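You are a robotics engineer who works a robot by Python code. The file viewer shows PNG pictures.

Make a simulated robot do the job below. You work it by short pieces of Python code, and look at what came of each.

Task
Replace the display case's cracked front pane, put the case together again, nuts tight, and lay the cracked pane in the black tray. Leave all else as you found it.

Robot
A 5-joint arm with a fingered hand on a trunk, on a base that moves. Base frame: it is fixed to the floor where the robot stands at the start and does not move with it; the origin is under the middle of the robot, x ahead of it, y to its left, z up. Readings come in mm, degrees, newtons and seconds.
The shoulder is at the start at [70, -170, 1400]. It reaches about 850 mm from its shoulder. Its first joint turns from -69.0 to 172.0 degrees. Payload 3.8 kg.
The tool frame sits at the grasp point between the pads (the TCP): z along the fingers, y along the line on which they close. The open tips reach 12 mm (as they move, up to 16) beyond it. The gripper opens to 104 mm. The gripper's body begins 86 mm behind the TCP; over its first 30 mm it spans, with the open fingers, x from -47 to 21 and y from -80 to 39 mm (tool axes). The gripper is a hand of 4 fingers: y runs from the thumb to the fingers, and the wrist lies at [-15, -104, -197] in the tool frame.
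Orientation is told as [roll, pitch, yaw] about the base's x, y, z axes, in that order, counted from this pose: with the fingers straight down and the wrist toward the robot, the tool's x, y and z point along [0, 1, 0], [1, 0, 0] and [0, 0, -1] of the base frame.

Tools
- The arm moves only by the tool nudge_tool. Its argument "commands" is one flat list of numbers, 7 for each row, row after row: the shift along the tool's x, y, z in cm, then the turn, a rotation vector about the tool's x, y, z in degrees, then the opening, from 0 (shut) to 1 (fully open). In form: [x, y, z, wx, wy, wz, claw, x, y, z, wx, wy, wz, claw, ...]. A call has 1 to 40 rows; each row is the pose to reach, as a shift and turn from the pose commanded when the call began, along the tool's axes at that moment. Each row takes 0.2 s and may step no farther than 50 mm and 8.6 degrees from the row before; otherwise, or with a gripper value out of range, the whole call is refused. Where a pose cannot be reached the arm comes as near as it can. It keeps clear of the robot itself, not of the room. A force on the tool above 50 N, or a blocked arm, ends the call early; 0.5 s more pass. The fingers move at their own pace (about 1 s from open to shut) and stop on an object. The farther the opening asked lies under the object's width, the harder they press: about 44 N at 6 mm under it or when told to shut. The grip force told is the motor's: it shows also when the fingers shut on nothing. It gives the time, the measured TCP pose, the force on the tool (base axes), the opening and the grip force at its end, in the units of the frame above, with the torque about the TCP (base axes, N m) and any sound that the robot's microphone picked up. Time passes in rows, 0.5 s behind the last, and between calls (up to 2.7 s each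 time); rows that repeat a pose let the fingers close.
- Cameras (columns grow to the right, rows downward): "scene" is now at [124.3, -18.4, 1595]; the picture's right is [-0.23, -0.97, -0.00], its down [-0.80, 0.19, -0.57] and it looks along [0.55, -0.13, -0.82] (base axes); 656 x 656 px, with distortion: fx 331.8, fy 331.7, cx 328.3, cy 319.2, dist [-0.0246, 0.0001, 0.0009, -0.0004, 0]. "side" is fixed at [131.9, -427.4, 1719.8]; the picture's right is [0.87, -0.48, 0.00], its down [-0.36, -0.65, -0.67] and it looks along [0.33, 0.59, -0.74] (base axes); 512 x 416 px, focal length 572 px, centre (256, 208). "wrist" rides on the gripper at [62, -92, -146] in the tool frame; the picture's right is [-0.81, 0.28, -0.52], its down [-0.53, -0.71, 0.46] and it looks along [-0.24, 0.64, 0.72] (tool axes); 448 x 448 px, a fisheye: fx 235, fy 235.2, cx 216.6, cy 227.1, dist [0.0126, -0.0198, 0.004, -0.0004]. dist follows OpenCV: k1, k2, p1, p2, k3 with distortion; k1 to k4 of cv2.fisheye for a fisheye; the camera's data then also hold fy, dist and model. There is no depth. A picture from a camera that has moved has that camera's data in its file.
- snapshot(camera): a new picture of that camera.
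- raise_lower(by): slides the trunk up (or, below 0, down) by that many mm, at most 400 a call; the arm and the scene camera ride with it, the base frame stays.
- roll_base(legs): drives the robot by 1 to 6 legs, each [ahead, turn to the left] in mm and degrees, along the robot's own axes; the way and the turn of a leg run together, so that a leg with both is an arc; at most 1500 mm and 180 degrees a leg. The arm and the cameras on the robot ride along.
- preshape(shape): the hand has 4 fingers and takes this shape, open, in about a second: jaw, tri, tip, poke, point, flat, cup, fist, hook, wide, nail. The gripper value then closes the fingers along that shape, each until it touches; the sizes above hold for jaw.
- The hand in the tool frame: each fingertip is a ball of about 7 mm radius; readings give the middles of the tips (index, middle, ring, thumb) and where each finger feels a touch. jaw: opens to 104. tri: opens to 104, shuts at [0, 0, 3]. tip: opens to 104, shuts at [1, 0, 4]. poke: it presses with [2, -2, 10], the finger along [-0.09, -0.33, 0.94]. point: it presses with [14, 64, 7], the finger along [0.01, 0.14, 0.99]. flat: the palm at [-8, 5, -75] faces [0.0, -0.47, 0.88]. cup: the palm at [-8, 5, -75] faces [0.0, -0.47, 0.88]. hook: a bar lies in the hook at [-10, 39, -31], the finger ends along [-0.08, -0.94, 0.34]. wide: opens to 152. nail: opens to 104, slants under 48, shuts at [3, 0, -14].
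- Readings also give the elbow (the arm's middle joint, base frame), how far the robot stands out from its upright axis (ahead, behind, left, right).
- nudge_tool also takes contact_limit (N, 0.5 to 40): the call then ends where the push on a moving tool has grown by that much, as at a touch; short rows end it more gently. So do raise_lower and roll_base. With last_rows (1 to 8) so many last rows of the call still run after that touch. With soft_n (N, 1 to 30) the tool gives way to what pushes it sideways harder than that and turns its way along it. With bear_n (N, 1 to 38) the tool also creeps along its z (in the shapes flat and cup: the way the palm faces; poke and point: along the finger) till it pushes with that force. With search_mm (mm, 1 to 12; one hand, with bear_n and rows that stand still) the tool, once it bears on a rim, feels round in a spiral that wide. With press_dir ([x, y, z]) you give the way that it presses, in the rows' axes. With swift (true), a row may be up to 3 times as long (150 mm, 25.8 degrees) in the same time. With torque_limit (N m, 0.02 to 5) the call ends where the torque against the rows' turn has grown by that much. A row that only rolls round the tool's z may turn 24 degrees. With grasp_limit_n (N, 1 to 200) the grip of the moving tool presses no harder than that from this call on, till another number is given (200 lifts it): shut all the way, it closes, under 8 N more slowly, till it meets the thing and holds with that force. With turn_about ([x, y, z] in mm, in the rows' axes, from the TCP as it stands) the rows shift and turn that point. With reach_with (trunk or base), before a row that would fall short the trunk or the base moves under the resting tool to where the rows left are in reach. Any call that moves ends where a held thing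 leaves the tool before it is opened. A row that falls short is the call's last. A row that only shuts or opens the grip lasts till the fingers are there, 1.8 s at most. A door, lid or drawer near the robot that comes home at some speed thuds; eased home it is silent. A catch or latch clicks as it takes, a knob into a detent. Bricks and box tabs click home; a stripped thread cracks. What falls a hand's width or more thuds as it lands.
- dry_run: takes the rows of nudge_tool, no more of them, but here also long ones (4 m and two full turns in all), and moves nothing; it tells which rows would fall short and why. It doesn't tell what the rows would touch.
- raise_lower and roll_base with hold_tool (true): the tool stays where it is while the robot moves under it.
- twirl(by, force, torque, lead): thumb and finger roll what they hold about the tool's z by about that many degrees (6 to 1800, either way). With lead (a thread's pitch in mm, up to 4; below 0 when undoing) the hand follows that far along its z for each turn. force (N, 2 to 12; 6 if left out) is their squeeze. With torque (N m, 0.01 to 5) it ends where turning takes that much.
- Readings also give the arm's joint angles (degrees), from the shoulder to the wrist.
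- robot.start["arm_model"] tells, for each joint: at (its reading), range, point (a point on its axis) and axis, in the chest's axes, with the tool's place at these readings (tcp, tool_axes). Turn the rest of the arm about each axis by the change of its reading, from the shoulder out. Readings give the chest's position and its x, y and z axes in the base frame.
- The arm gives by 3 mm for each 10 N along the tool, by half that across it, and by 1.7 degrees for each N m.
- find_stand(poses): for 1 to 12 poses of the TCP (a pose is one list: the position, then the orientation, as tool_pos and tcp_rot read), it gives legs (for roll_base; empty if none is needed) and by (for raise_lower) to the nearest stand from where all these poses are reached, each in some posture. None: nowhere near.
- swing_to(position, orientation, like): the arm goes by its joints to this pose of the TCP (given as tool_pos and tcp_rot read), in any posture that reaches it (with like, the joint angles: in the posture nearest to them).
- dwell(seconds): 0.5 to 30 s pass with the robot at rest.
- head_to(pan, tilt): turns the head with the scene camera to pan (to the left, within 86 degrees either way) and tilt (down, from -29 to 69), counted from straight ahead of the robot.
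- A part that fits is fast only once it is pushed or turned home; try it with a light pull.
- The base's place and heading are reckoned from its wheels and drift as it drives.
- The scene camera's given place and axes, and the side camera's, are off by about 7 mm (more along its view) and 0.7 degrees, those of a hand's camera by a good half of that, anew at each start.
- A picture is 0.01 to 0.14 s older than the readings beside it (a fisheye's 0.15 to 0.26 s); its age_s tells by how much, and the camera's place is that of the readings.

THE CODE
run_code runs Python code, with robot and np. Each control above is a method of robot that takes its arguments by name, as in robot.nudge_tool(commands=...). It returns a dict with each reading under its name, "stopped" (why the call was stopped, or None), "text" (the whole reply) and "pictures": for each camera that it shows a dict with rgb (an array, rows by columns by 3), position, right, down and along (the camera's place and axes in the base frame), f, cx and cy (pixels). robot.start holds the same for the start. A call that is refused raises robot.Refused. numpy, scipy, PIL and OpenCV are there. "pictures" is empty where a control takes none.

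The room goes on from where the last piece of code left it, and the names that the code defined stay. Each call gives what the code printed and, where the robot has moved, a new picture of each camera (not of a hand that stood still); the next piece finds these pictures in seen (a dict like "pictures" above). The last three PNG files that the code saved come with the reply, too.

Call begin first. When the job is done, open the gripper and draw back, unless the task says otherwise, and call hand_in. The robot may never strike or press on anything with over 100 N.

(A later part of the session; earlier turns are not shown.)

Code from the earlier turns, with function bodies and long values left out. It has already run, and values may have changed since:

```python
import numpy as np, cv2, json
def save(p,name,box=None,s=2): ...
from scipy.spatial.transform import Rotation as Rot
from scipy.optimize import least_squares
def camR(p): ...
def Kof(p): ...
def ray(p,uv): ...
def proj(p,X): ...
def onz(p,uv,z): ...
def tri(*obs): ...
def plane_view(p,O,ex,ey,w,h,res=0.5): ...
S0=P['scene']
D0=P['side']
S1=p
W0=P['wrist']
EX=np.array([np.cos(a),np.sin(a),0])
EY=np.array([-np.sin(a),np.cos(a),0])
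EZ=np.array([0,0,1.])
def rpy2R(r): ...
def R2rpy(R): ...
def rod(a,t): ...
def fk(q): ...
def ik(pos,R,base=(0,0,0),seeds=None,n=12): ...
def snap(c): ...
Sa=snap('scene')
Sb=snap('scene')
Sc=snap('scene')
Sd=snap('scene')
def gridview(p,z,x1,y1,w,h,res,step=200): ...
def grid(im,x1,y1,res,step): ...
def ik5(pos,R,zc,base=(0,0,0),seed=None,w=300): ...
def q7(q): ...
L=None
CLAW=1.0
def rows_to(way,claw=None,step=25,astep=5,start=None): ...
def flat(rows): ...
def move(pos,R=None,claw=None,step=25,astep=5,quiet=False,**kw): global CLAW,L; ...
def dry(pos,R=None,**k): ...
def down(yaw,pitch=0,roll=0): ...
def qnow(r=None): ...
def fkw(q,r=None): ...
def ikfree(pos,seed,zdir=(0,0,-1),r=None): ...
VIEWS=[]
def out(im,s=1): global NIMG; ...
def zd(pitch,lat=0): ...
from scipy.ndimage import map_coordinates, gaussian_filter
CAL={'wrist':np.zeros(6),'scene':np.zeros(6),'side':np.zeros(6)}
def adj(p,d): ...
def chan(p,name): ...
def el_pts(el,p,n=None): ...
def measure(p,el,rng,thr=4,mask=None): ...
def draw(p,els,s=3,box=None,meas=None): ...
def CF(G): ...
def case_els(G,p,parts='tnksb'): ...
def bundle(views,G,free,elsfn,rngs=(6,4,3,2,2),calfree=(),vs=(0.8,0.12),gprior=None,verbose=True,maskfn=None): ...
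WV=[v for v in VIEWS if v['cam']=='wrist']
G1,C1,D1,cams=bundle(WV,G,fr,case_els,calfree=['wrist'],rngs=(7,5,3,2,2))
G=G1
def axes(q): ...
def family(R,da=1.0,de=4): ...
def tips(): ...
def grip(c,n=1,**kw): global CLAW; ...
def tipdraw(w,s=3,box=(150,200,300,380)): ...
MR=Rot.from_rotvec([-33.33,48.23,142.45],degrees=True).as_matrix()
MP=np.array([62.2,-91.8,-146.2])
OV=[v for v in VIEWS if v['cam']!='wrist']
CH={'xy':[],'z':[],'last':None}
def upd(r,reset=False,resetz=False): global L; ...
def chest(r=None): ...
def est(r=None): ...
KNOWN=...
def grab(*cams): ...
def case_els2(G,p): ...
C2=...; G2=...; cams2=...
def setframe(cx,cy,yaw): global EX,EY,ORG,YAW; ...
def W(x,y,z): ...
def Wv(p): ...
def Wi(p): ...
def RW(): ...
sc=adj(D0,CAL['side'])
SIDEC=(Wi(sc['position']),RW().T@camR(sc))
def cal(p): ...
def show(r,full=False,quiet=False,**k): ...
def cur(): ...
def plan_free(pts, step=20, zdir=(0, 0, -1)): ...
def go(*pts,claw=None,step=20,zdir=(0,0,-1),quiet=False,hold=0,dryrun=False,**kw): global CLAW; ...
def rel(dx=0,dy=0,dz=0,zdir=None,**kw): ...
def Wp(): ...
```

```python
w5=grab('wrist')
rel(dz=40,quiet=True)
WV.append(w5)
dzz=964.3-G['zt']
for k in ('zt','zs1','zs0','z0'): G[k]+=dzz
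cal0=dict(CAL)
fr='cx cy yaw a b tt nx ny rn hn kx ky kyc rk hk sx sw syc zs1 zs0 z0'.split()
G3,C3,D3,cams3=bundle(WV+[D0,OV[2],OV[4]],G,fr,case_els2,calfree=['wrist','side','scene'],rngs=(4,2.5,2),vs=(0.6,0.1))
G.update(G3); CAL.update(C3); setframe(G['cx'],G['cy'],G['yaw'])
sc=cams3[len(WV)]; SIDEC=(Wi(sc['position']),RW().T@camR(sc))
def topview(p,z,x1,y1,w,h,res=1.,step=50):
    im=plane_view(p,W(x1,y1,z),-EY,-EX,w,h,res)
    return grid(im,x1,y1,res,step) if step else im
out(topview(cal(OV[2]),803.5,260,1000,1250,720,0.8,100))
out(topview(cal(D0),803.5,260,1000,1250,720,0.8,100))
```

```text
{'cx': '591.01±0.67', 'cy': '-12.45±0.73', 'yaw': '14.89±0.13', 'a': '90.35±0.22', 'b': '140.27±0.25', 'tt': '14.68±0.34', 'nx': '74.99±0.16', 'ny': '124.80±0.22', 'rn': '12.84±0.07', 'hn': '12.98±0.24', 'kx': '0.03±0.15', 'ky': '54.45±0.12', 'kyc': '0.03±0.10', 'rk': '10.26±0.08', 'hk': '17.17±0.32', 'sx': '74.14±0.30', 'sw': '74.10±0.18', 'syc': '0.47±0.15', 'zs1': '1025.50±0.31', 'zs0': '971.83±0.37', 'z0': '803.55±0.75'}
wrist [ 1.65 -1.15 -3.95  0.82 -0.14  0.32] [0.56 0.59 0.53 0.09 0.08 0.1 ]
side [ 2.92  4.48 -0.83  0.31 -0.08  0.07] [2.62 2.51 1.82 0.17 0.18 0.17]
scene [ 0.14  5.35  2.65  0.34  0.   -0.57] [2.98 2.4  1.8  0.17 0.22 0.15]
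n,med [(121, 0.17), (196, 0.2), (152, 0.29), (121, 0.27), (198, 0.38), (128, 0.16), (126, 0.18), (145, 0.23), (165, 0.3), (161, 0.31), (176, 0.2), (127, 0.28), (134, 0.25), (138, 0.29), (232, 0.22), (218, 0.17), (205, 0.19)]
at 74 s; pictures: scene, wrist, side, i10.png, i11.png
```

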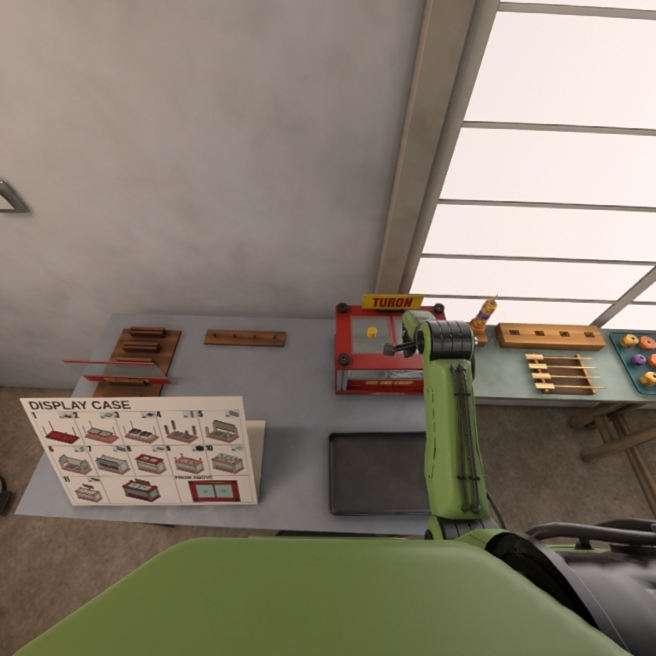

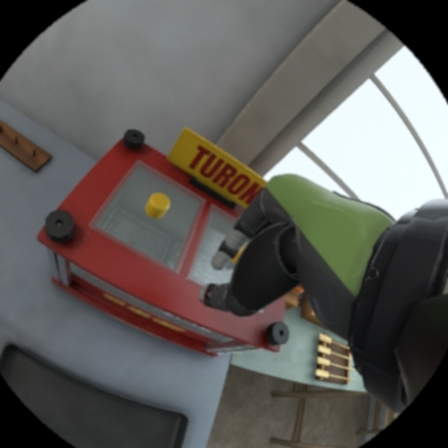

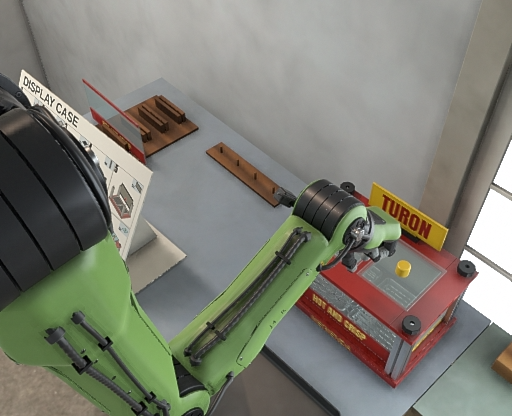

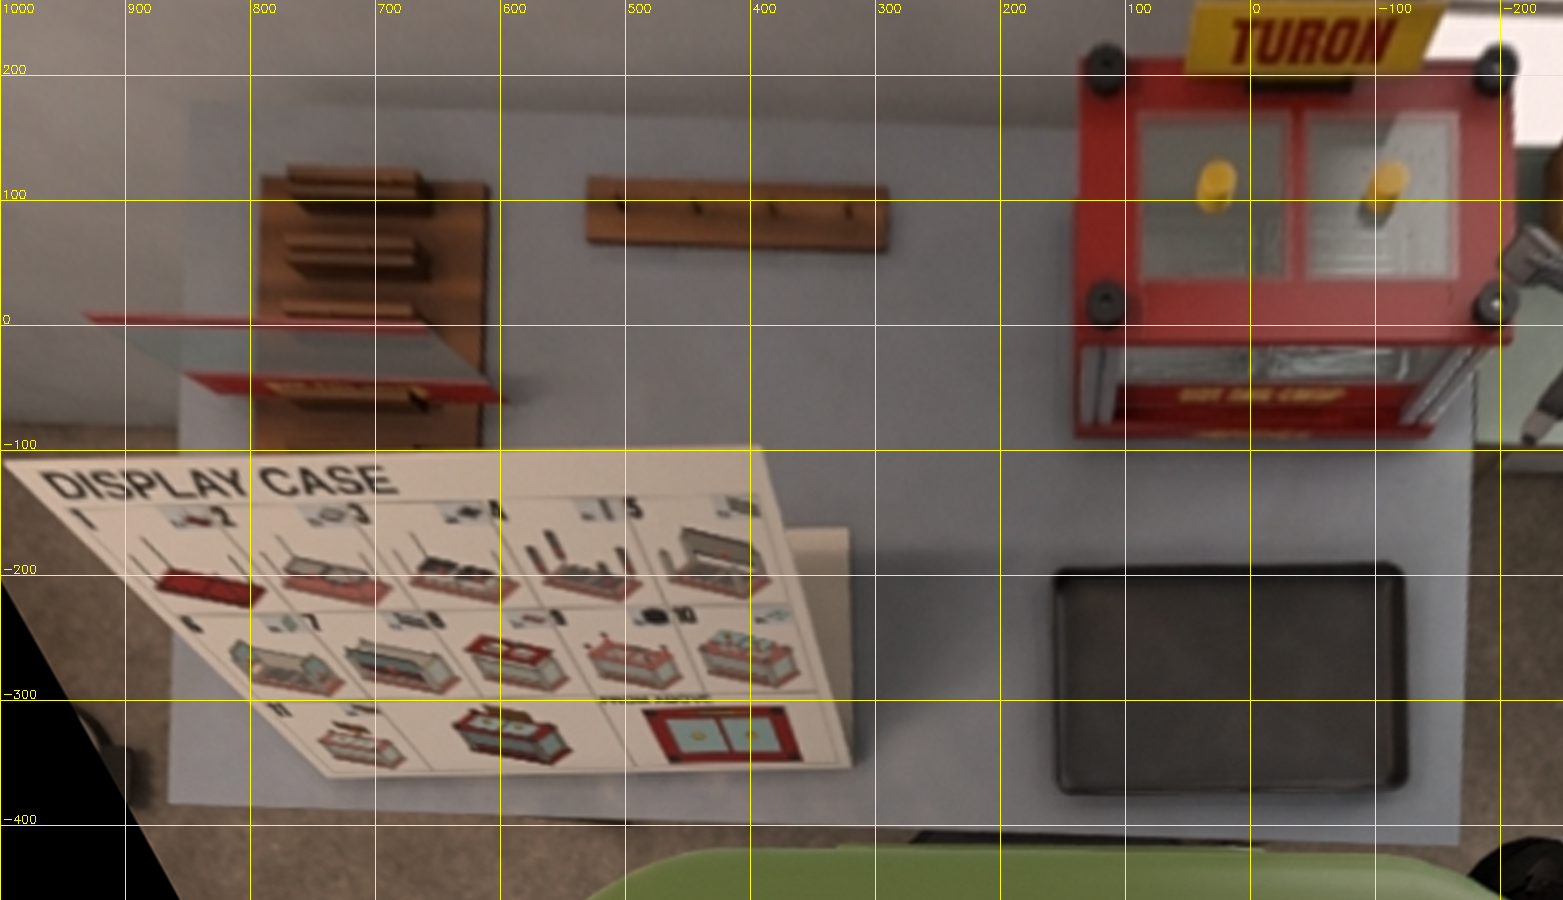

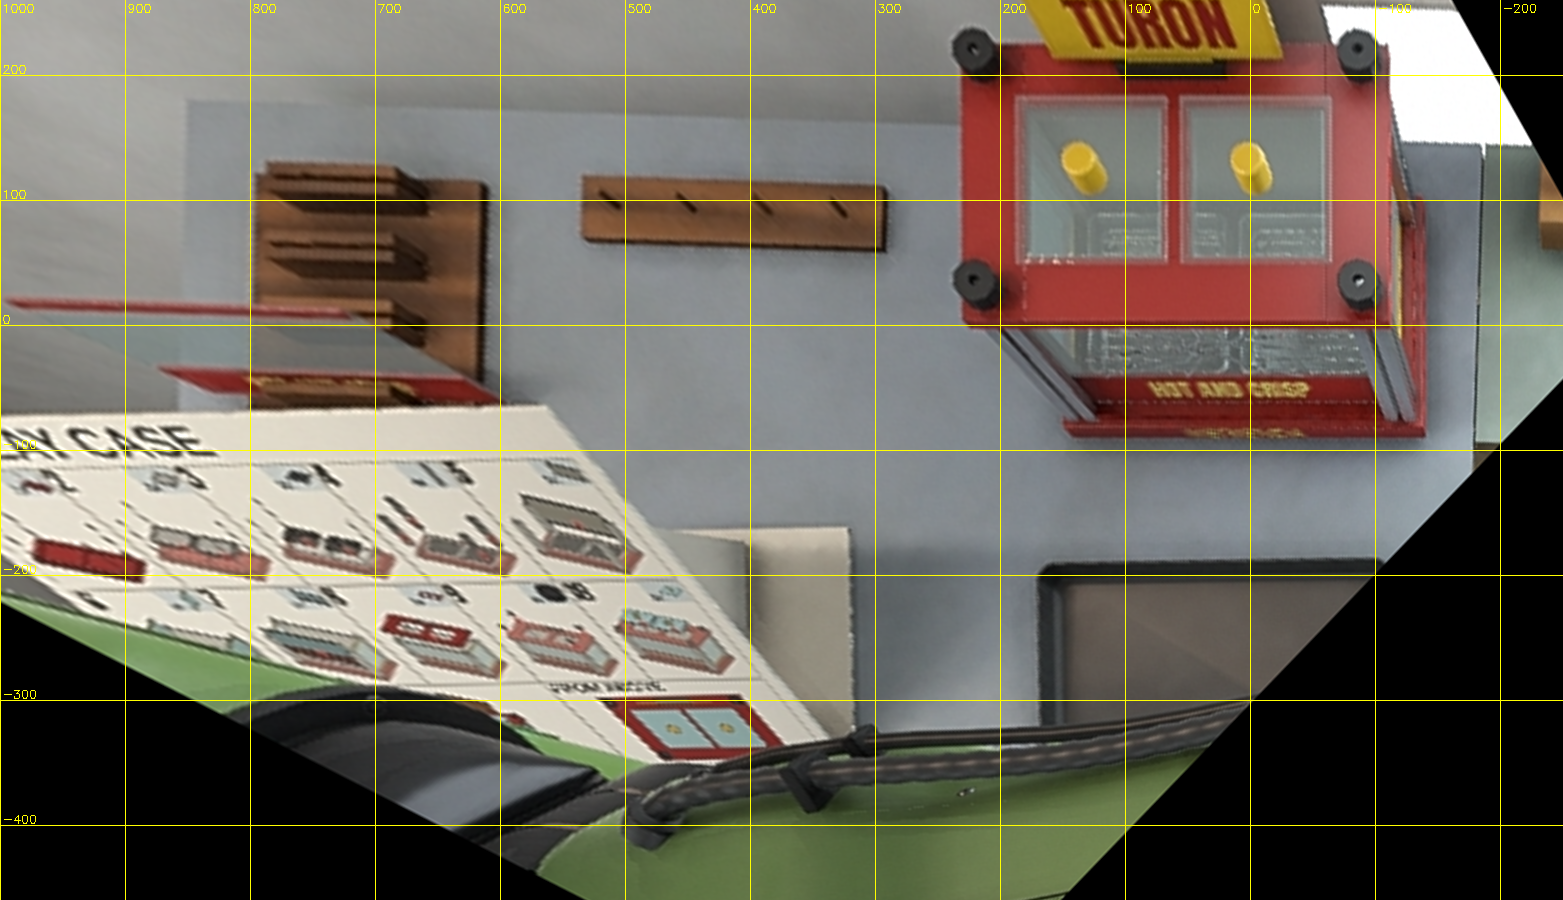

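```python
for v in (Sa,Sb,Sc,Sd,S0,S1): v['cam']='scene'
W0['cam']='wrist'
for z in (150,250,350):
    print(z,[onz(cal(Sb),np.array(u)/1.5,z).round() for u in ((375,920),(412,875),(505,868),(550,915))])
print(Wi(onz(cal(Sb),np.array((470,708))/1.5,0)))
out(W0['rgb'][200:448,0:200],5)
out(S0['rgb'][440:560,260:460],6)
out(Sb['rgb'][540:656,160:420],5)
```

```text
150 [array([-184.,  188.,  150.]), array([-105.,  263.,  150.]), array([111., 259., 150.]), array([203., 166., 150.])]
250 [array([-168.,  181.,  250.]), array([-94., 250., 250.]), array([108., 247., 250.]), array([193., 161., 250.])]
350 [array([-151.,  174.,  350.]), array([-83., 238., 350.]), array([104., 235., 350.]), array([183., 155., 350.])]
[-345.67  818.22    0.  ]
at 74 s; pictures: i12.png, i13.png, i14.png
```

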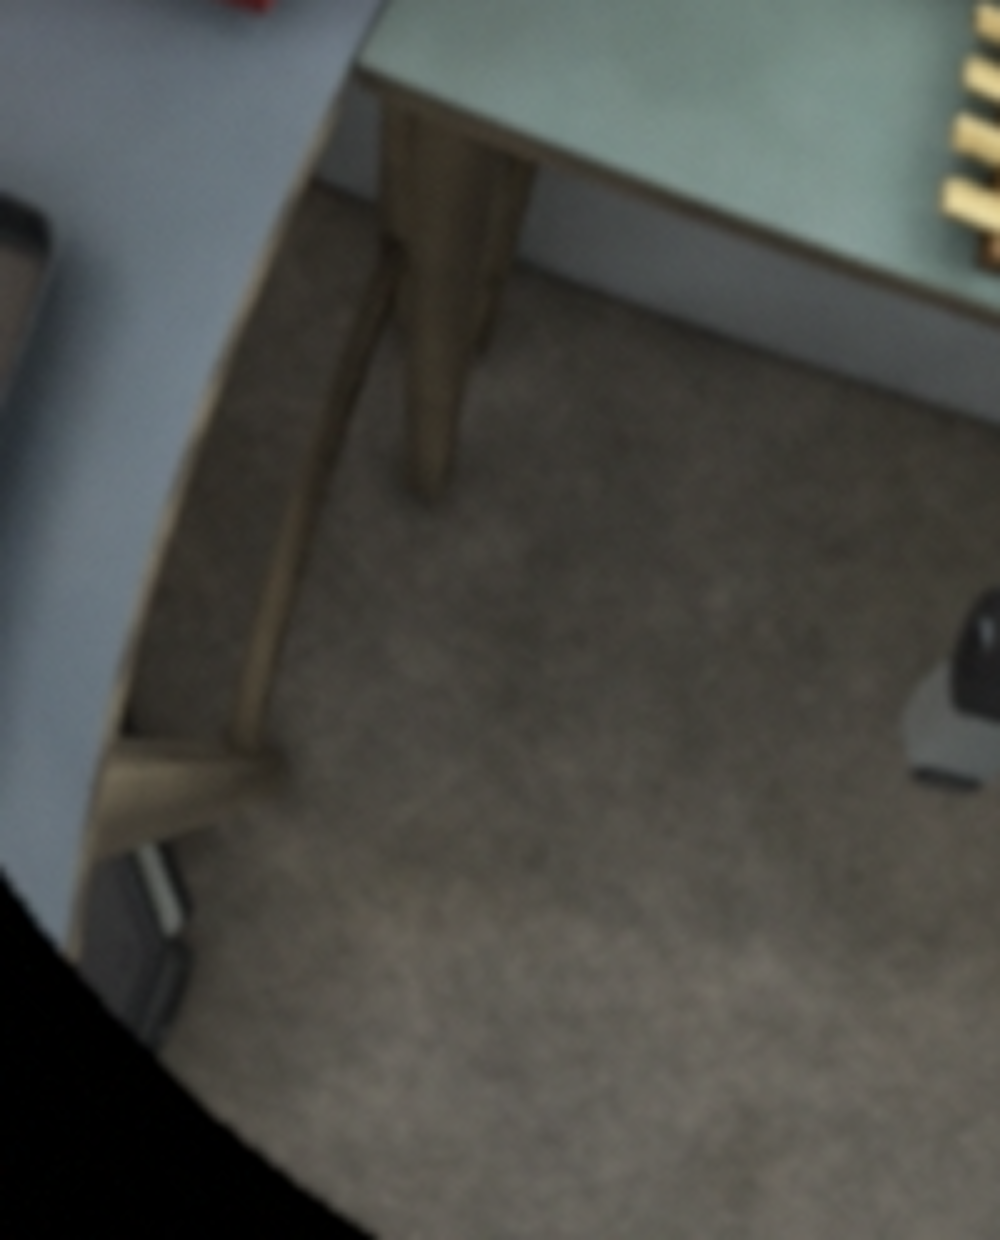

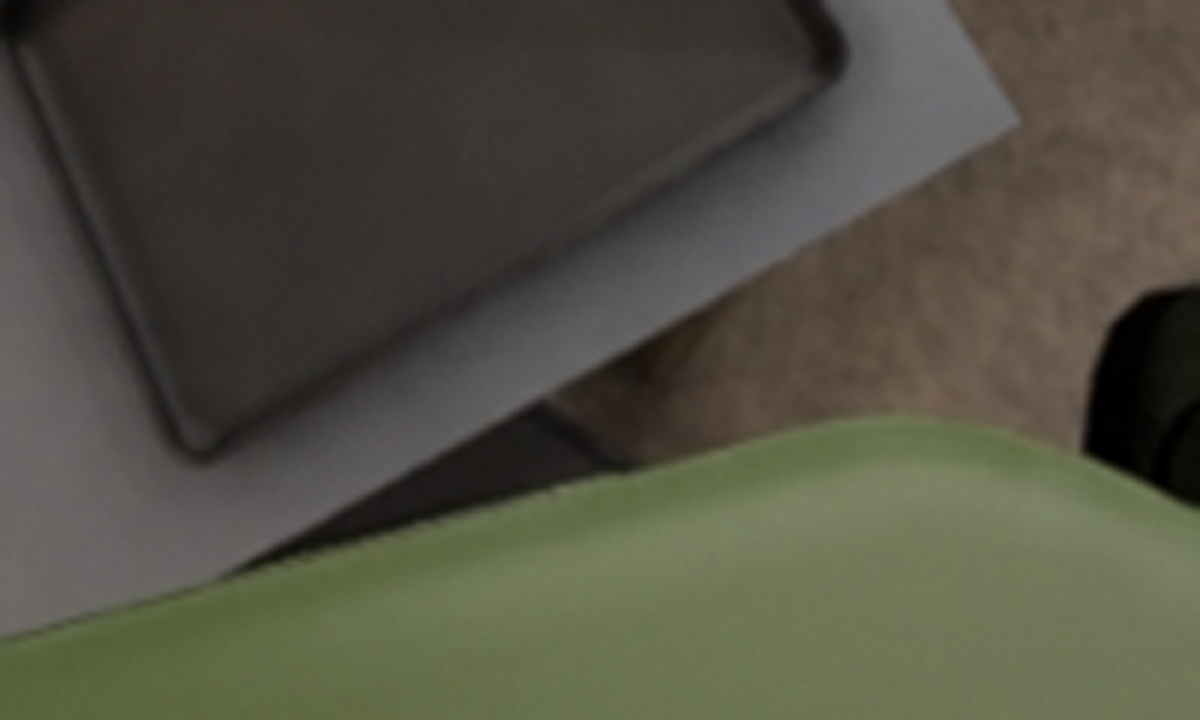

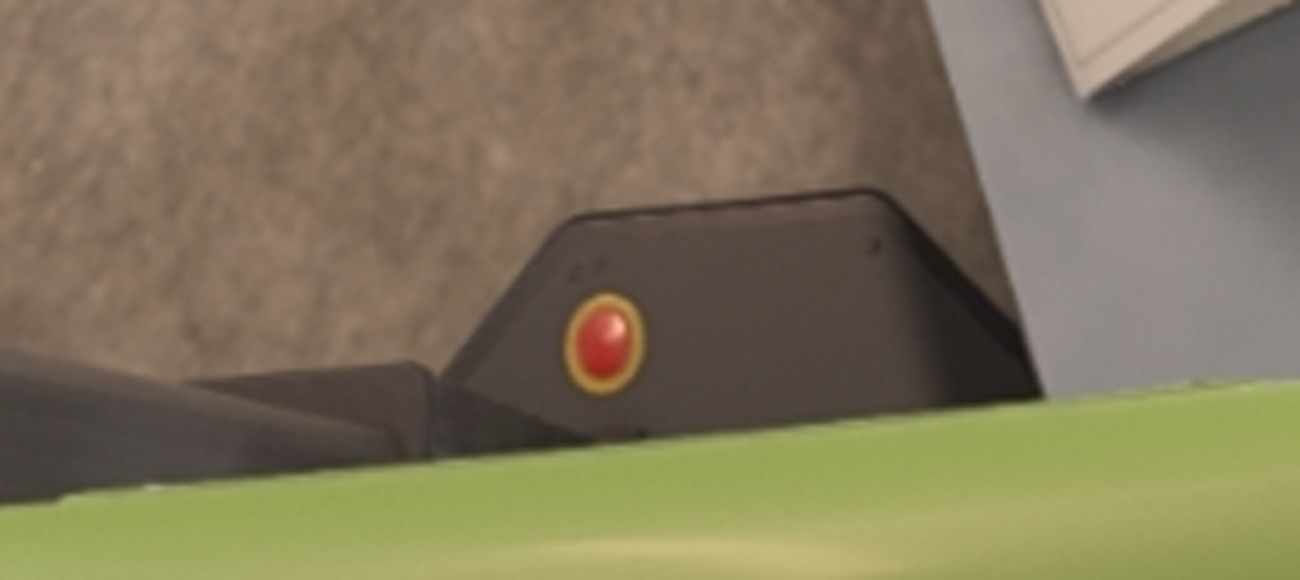

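```python
print('leg',Wi(onz(cal(W0),(54,354),0)))
def locate(views,free=('cx','cy','yaw'),elsfn=None,rngs=(5,3,2),apply=False,vs=(0.4,0.06),**k):
    G_,_,D_,cs=bundle(views,G,free,elsfn or case_els2,rngs=rngs,vs=vs,**k)
    print('shift in case frame',Wi([G_['cx'],G_['cy'],0])[:2],'dyaw',round(G_['yaw']-G['yaw'],2))
    if apply: setframe(G_['cx'],G_['cy'],G_['yaw'])
    return G_,cs
grip(0.42)
go(W(-75,-125,1010),quiet=True)
go(W(-75,-125,995))
w=grab('wrist')
_,cs=locate([w])
out(draw(cal(w),case_els2(G,cal(w)),4,(100,130,330,380)))
```

```text
leg [-370.71 -137.58    0.  ]
t 75.3 W [ -67.9  -10.3 1015.8] rot [ 0.  -0.3 -3.4] F [-0.  -0.4  0.2] M [-0.01 -0.01  0.02] w 43.3 g 0.1 q [4.1, 2.1, 109.9, -76.8, 3.5] zc 1460.1   {'mean force': [0.04, -0.22, 0.09]}
t 78.0 W [ -74.8 -126.5  995.4] rot [ -0.1   0.1 -25.1] F [-0.2 -0.   0.3] M [ 0.01  0.02 -0.03] w 43.3 g 0.1 q [2.7, 17.0, 104.8, -74.3, 28.9] zc 1460.1   
{'cx': '590.58±0.47', 'cy': '-12.39±0.49', 'yaw': '15.07±0.10'}
n,med [(160, 0.24)]
shift in case frame [-0.4   0.17] dyaw 0.18
at 78 s; pictures: scene, wrist, side, i15.png
```

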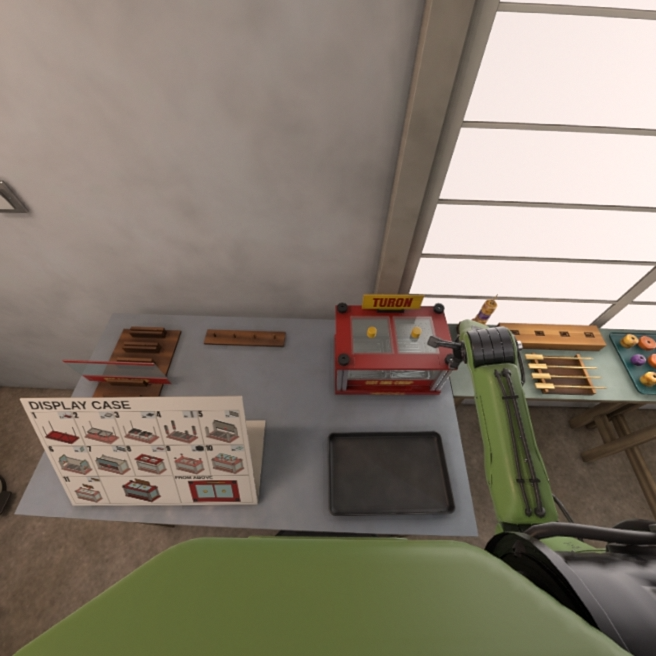

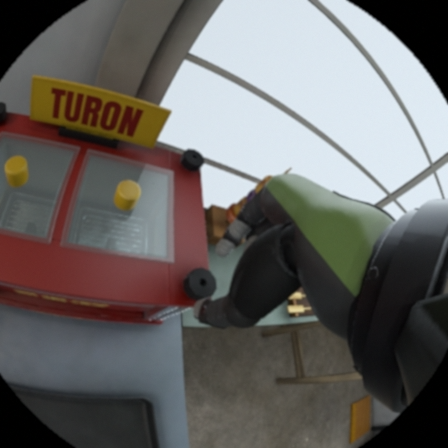

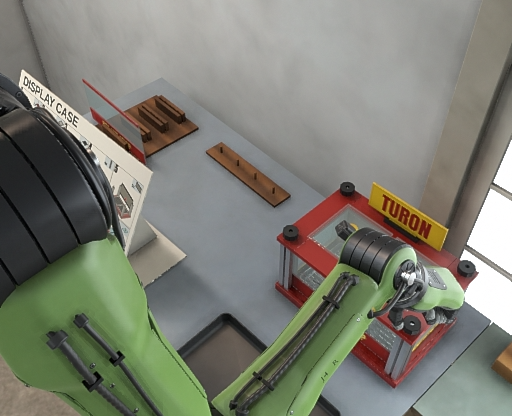

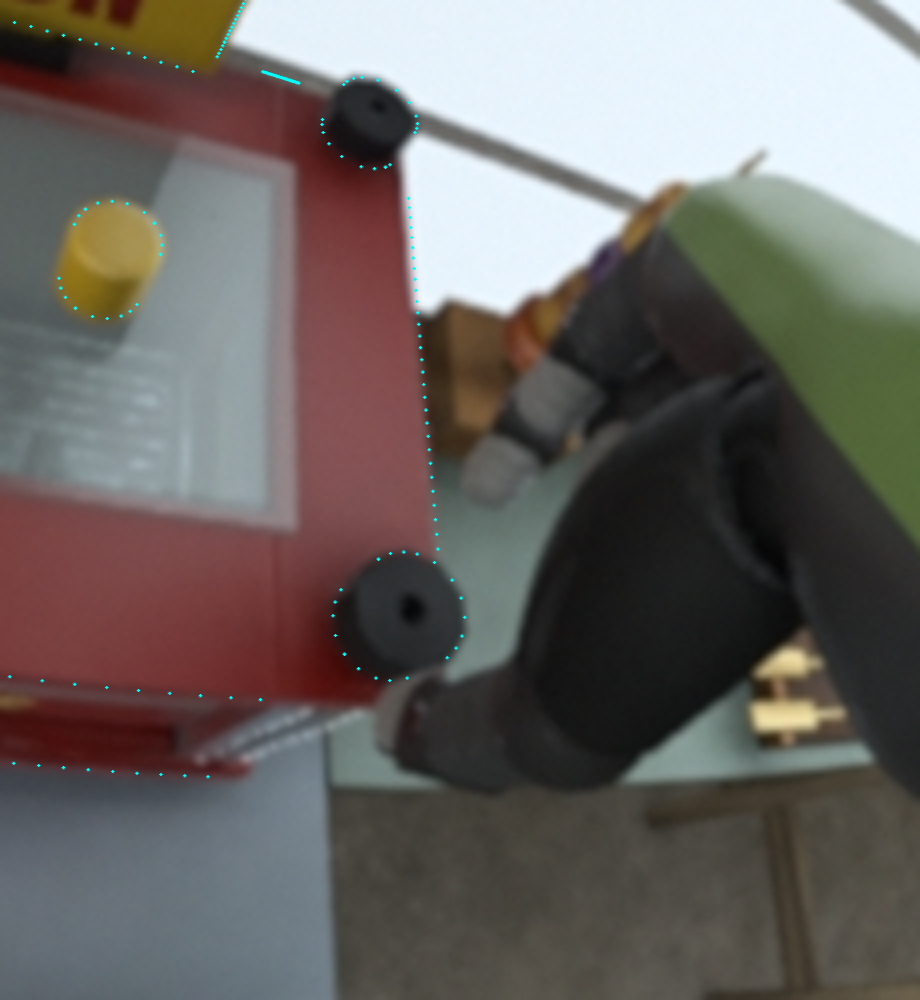

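```python
def settle(P_,tol=0.4,n=3,zdir=(0,0,-1),**kw):
    for i in range(n):
        if np.linalg.norm(est()[0]-P_)<tol: break
        go(P_,zdir=zdir,quiet=True,**kw)
        if L['stopped']: break
    print('at',Wp().round(1),R2rpy(RW().T@est()[1]).round(1))
go(W(-75,-125,977.3),step=3,contact_limit=3)
settle(W(-75,-125,977.3),contact_limit=3)
grip(0.0,n=3,grasp_limit_n=6); print(L['fingertips'])
w=grab('wrist')
out(draw(cal(w),case_els2(G,cal(w)),6,(150,210,290,350)))
```

```text
t 79.9 W [ -74.8 -125.5  977.3] rot [ -0.1   0.1 -24.1] F [-0.3  0.5 -0.4] M [-0.01 -0.02  0.01] w 43.3 g 0.0 q [2.1, 16.4, 101.9, -70.6, 27.9] zc 1460.1   
at [ -74.8 -124.6  977.4] [ -0.    0.1 -24.1]
t 83.2 W [ -75.4 -125.1  977.5] rot [ -0.    0.1 -24.1] F [0.6 0.9 0.5] M [-0.   -0.04 -0.02] w 21.3 g 6.2 q [2.0, 16.4, 102.1, -70.7, 28.0] zc 1460.1   {'mean force': [0.22, 0.2, -0.01], 'touch': [[1.1, 14.9, 3.8], None, None, [-2.1, -14.9, 2.9]]}
[[-0.7, 17.3, 3.9], [-8.5, -3.8, -53.6], [-25.0, -6.9, -60.5], [0.4, -19.9, 3.5]]
at 83 s; pictures: scene, wrist, side, i16.png
```

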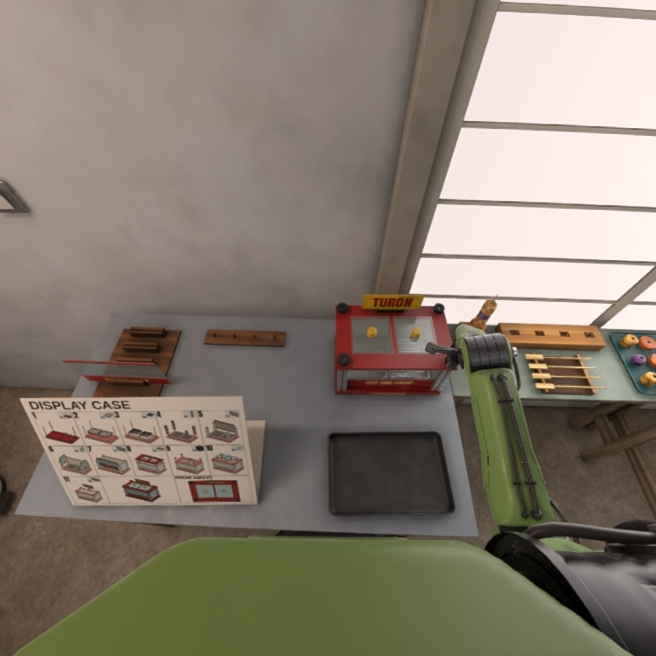

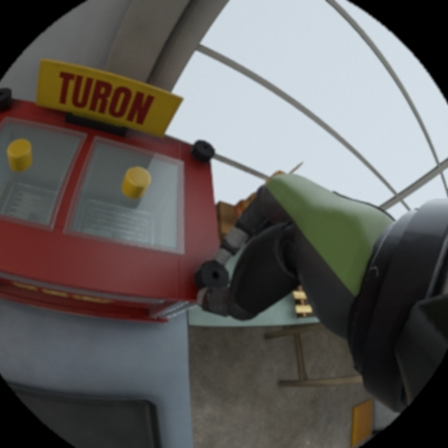

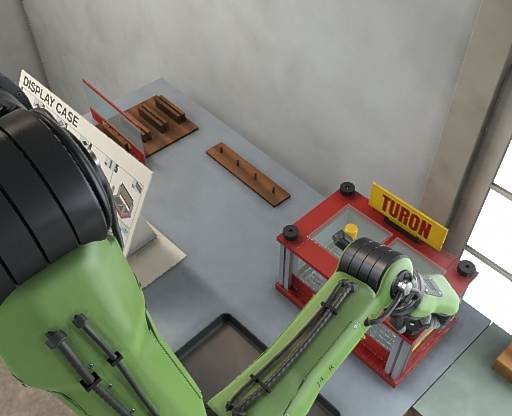

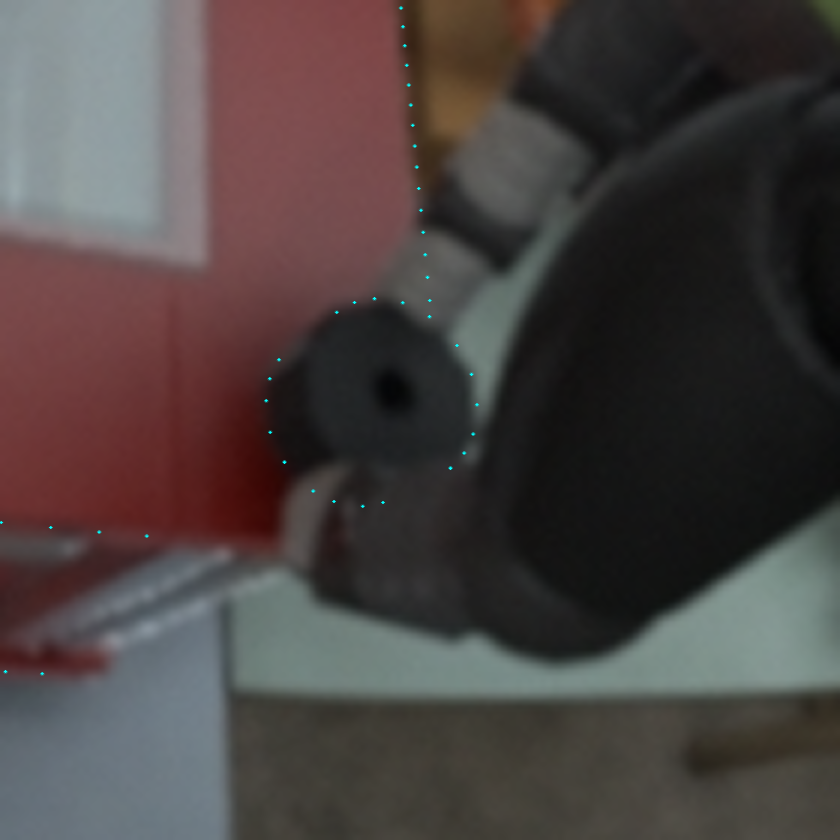

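```python
r=robot.twirl(by=-360,force=8,lead=-1.5); show(r,True); print(Wp())
w=grab('wrist')
out(draw(cal(w),case_els2(G,cal(w)),6,(150,210,290,350)))
```

```text
time_s: 85.8
tool_pos: [550.0, -152.9, 976.6]
tcp_rot: [0.0, 0.1, -9.2]
contact_force: [0.5, -0.4, 0.0]
mean force: [0.19, -0.07, 0.14]
moment: [-0.02, 0.02, -0.02]
width: 23.3
grasp_force: 8.4
shape: tip
fingertips: [[-0.7, 17.3, 3.9], [-8.1, -3.6, -59.3], [-24.6, -3.8, -66.0], [1.1, -18.5, 2.9]]
touch: [[0.9, 13.7, 4.0], -, -, [-1.2, -13.5, 3.4]]
joint angles: [1.9, 16.4, 0.0, 102.1, 0.0, -70.7, 28.0]
elbow: [173.1, -227.9, 1136.6]
trunk travel left (down, up): [-913.0, 27.0]
robot x, y, heading: [-1.4, 4.2, 14.3]
stands out: [539.0, 272.0, 309.0, 339.0]
chest position: [1.0, -0.8, 1460.1]
chest axes: [[0.9685, 0.249, -0.0001], [-0.249, 0.9685, 0.0003], [0.0002, -0.0002, 1.0]]
head pan, tilt: [0.1, 55.0]
fingers rolled: 0.0
strokes: 0
stopped: the wrist has no room to roll
[ -75.86 -125.29  976.49]
at 86 s; pictures: scene, wrist, side, i17.png
```

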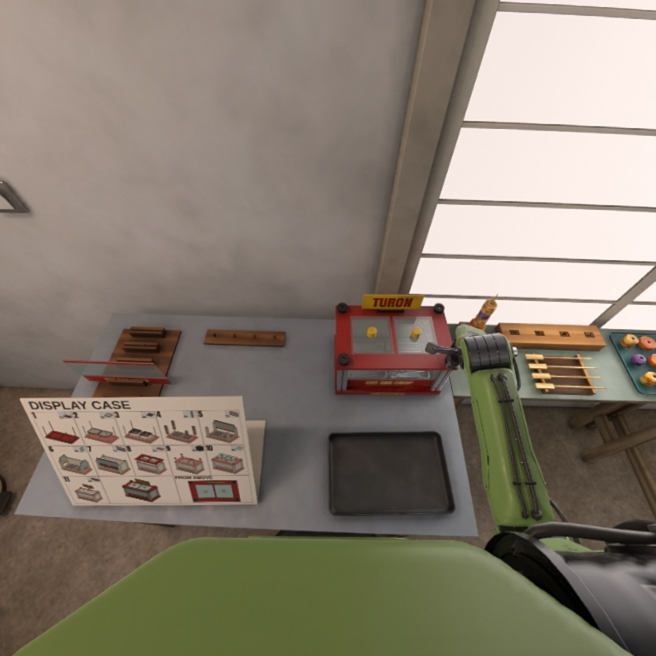

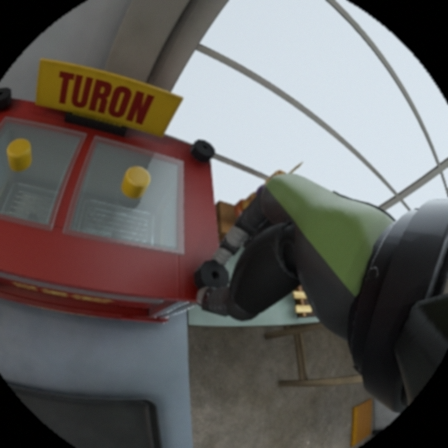

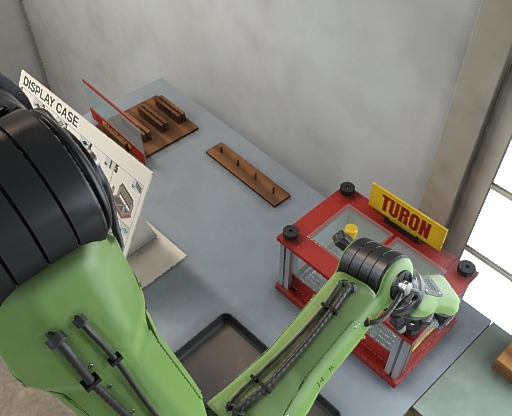

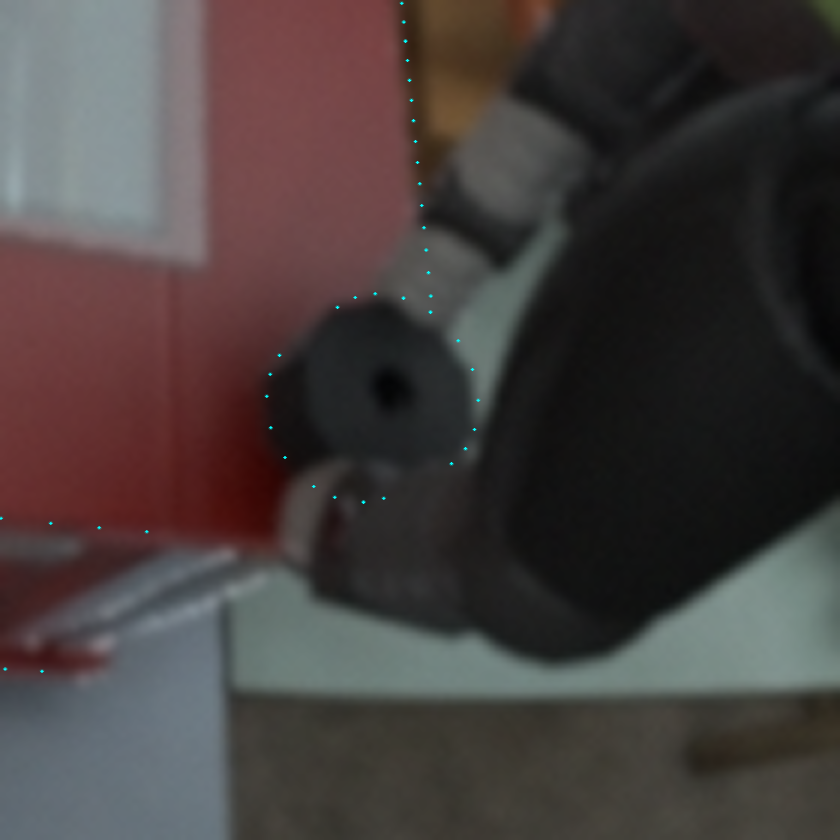

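```python
r=robot.twirl(by=-60,force=8); show(r,True); print(Wp())
```

```text
time_s: 92.7
tool_pos: [549.9, -152.7, 976.3]
tcp_rot: [0.0, 0.1, -9.2]
contact_force: [0.0, 0.5, 0.3]
moment: [0.03, -0.01, 0.01]
width: 29.8
grasp_force: 0.0
shape: tip
fingertips: [[0.6, 21.9, 4.1], [-8.0, -3.2, -50.7], [-25.2, -6.0, -59.6], [0.0, -24.1, 3.1]]
joint angles: [2.0, 16.3, 0.0, 102.1, 0.0, -70.6, 27.9]
elbow: [173.1, -227.9, 1136.6]
trunk travel left (down, up): [-913.0, 27.0]
robot x, y, heading: [-1.4, 4.2, 14.3]
stands out: [542.0, 272.0, 309.0, 339.0]
chest position: [0.9, -0.7, 1460.1]
chest axes: [[0.9686, 0.2488, -0.0001], [-0.2488, 0.9686, 0.0002], [0.0001, -0.0001, 1.0]]
head pan, tilt: [0.1, 55.0]
fingers rolled: -57.0
strokes: 3
[ -75.06 -124.64  976.88]
at 93 s; pictures: scene, wrist, side
```

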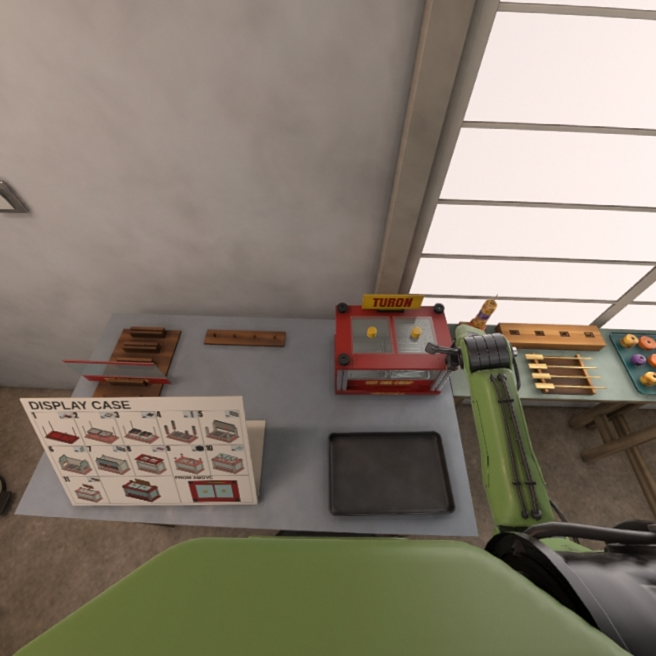

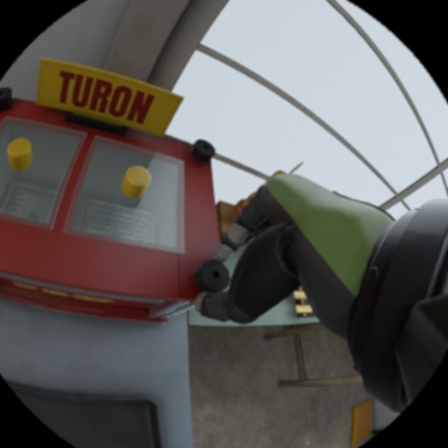

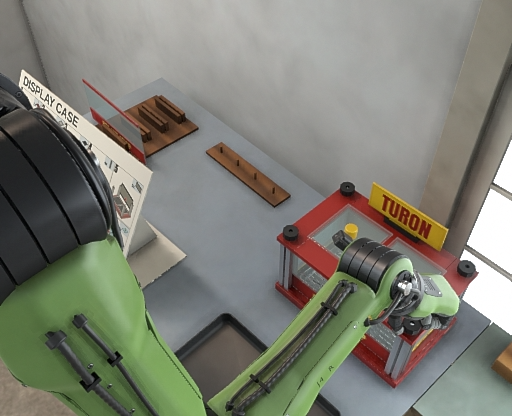

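```python
def enh(p,box,s=8,lo=10,hi=90):
    im=p['rgb'][box[1]:box[3],box[0]:box[2]].astype(np.float32)
    im=cv2.resize(im,None,fx=s,fy=s,interpolation=cv2.INTER_CUBIC)
    return np.clip((im-lo)/(hi-lo)*255,0,255).astype(np.uint8)
w_prev=w; w=grab('wrist')
box=(185,245,245,305)
a=[enh(w_prev,box),enh(w,box)]
r=robot.twirl(by=-200,force=10); show(r)
w2=grab('wrist'); a.append(enh(w2,box))
out(np.hstack(a))
```

```text
t 109.4 W [ -75.2 -125.5  976.6] rot [ -0.1   0.1 -24.1] F [ 0.2 -0.6 -0.6] M [-0.02  0.01 -0.03] w 27.9 g 0.1 q [2.0, 16.4, 102.0, -70.6, 27.9] zc 1460.1   {'mean force': [0.57, -0.69, 0.26], 'fingers rolled': -198.0, 'strokes': 7}
at 109 s; pictures: scene, wrist, side, i18.png
```

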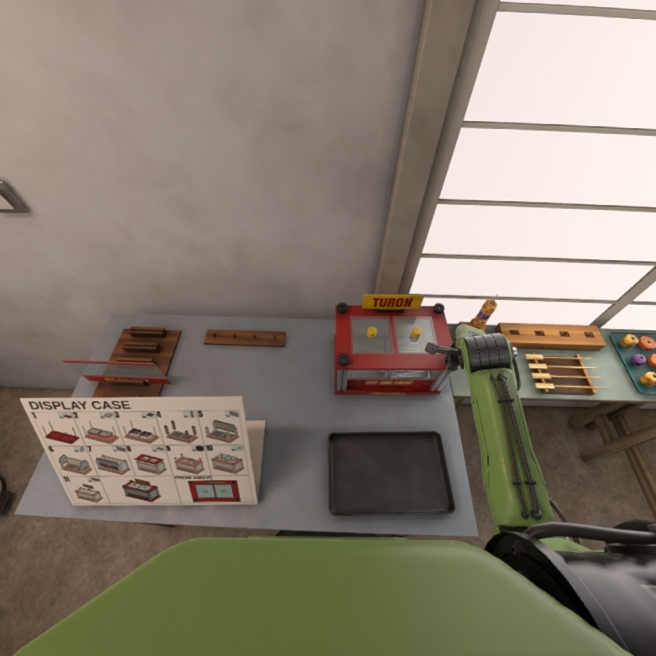

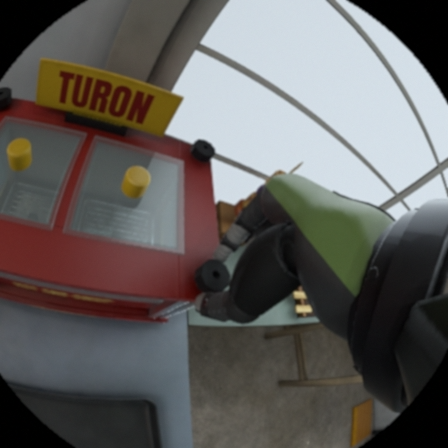

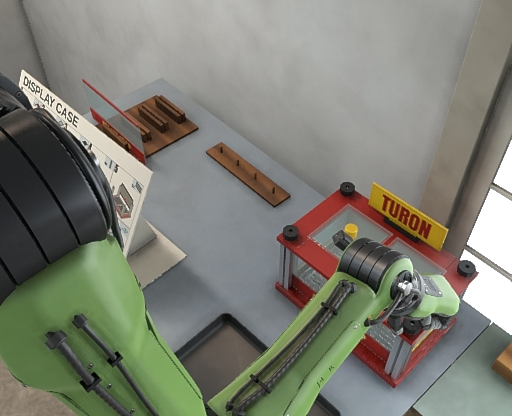

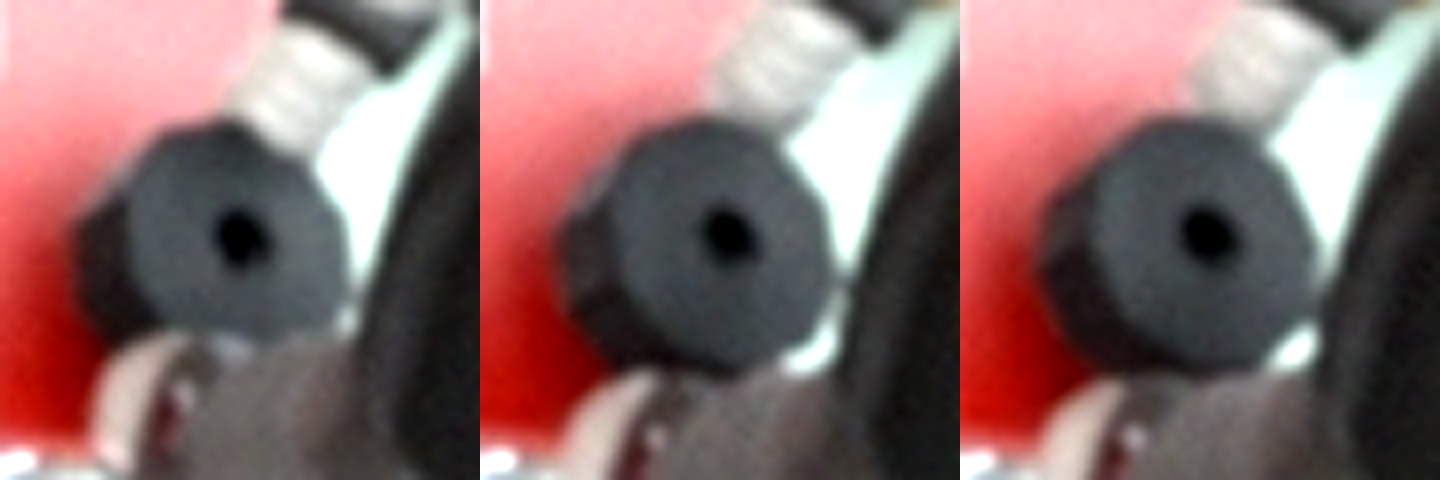

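```python
def hole(p,guess,rad=5):
    g=gaussian_filter(p['rgb'].astype(float).mean(2),0.7)
    u,v=guess
    for it in range(4):
        y,x=np.mgrid[int(v)-rad-2:int(v)+rad+4,int(u)-rad-2:int(u)+rad+4]; sub=g[y,x]; m=np.hypot(x-u,y-v)<rad+1
        thr=(sub[m].min()+2*np.median(sub[m]))/3; wt=np.clip(thr-sub,0,None)*m
        u,v=(wt*x).sum()/wt.sum(),(wt*y).sum()/wt.sum()
    return np.array([u,v])
def nutz(w,x,y,z0=978):
    p=cal(w); uv=hole(p,proj(p,W(x,y,z0)))
    o=least_squares(lambda z: proj(p,W(x,y,z[0]))-uv,[z0]); return round(o.x[0],2),o.fun.round(1),uv.round(2)
print([nutz(v,-75,-125) for v in (w_prev,w,w2)])
r=robot.twirl(by=-360,force=8,lead=-1.5); show(r)
w3=grab('wrist'); print(nutz(w3,-75,-125))
```

```text
[(np.float64(975.15), array([0., 0.]), array([214.53, 274.3 ])), (np.float64(976.33), array([0.3, 0.5]), array([215.51, 274.03])), (np.float64(976.75), array([0.1, 0.2]), array([215.43, 274.01]))]
t 112.3 W [ -75.2 -124.6  976.5] rot [ -0.    0.1 -24. ] F [ 1.1 -0.3 -0.3] M [-0.01 -0.02  0.03] w 20.4 g 8.0 q [2.0, 16.3, 102.0, -70.6, 27.9] zc 1460.1 STOP: the wrist has no room to roll {'mean force': [1.25, -0.18, 0.05], 'touch': [[-0.8, 13.2, 4.4], None, None, [1.2, -13.2, 3.0]], 'fingers rolled': 0.0, 'strokes': 0}
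(np.float64(977.08), array([-0., -0.]), array([215.78, 274.51]))
at 112 s; pictures: scene, wrist, side
```

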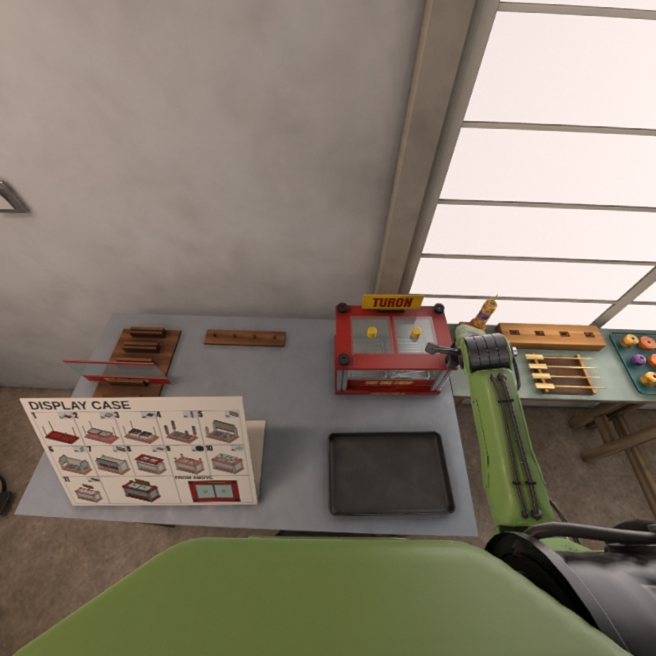

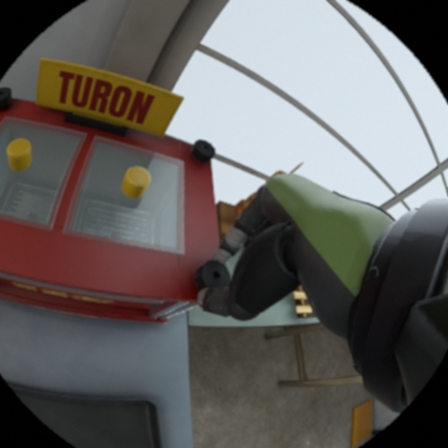

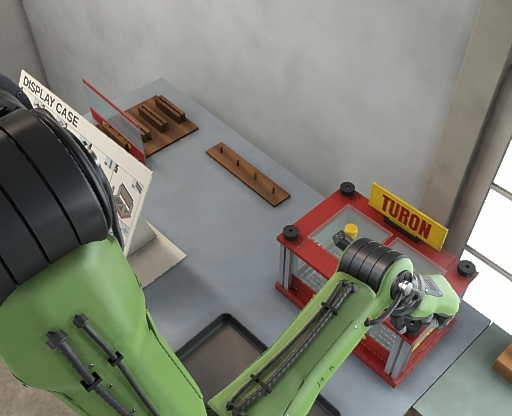

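```python
NUTS={'FR':(-75,-125),'BR':(75,-125),'FL':(-75,125),'BL':(75,125)}
ON=set(NUTS); LIDS={1,-1}
def fixed_els(G,p,skip=()):
    C=CF(G); E=case_els(G,p,'ts'); 
    for k in ON:
        if k not in skip: E.append(('cyl',C(*NUTS[k],G['zt']),G['rn'],G['hn'],'dark'))
    for sy in LIDS: E.append(('cyl',C(0,sy*G['ky'],G['zt']),G['rk'],G['hk'],'yel'))
    E.append(('seg',C(-G['a2'],-130,G['z0']),C(-G['a2'],130,G['z0']),C(-G['a2'],0,900),'red')) if p['flags'][0] else None
    return E
def refcam(w,skip=(),elsfn=None):
    _,_,D_,cs=bundle([w],G,[],elsfn or (lambda G,p: fixed_els(G,p,skip)),rngs=(3,2),vs=(0.7,0.12),verbose=False)
    return cs[0]
def nutz(w,k,z0=978):
    x,y=NUTS[k]; p=refcam(w,(k,)); uv=hole(p,proj(p,W(x,y,z0)))
    o=least_squares(lambda z: proj(p,W(x,y,z[0]))-uv,[z0]); return round(float(o.x[0]),2),o.fun.round(1).tolist(),uv.round(2).tolist()
print([nutz(v,'FR') for v in (w_prev,w,w2,w3)])
def meanF(t=0.6):
    r=robot.dwell(seconds=t); upd(r); return Wv(r['mean force'])
def pulltest(d=3,lim=2.5):
    grip(0.0,n=2,grasp_limit_n=8)
    r=rel(dz=d,step=0.75,contact_limit=lim)
    return r
r=robot.twirl(by=-180,force=8); show(r)
w=grab('wrist'); print(nutz(w,'FR'))
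pulltest(); print(meanF())
w2=grab('wrist'); print(nutz(w2,'FR'))
out(np.hstack([enh(w,box),enh(w2,box)]))
```

```text
[(976.76, [0.4, 0.7], [214.53, 274.3]), (977.32, [0.3, 0.5], [215.51, 274.03]), (977.76, [0.3, 0.5], [215.43, 274.01]), (977.9, [0.3, 0.5], [215.78, 274.51])]
t 125.0 W [ -75.4 -125.2  976.8] rot [ -0.1   0.1 -24.1] F [ 0.5  0.8 -0.2] M [0.01 0.03 0.02] w 28.0 g 0.1 q [2.0, 16.4, 102.0, -70.6, 27.9] zc 1460.1   {'fingers rolled': -178.0, 'strokes': 6}
(978.67, [0.4, 0.6], [215.86, 273.55])
t 126.3 W [ -75.3 -124.6  976.6] rot [ -0.    0.1 -24. ] F [ 0.1 -0.5 -0.6] M [-0.02 -0.03 -0.03] w 22.0 g 7.8 q [2.0, 16.3, 102.0, -70.6, 27.9] zc 1460.1   {'mean force': [0.23, -0.06, 0.27], 'touch': [[0.3, 12.3, 3.4], None, None, [1.2, -14.4, 2.0]]}
t 127.6 W [ -75.1 -125.6  976.9] rot [ -0.1   0.1 -24.1] F [0.7 2.2 0.6] M [-0.01 -0.05  0.03] w 21.6 g 7.5 q [2.0, 16.4, 102.0, -70.6, 27.9] zc 1460.1 STOP: stopped in row 4: the force on the tool changed by as much as was asked; the commanded pose now lies on the row's line, as far along as the tool got {'touch': [[0.3, 12.3, 3.7], None, None, [1.6, -14.1, 3.5]], 'stopped in row 4': "the force on the tool changed by as much as was asked; the commanded pose now lies on the row's line, as far along as the tool got"}
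[0.21 0.92 0.15]
(979.03, [0.3, 0.5], [215.71, 274.08])
at 128 s; pictures: scene, wrist, side, i19.png
```

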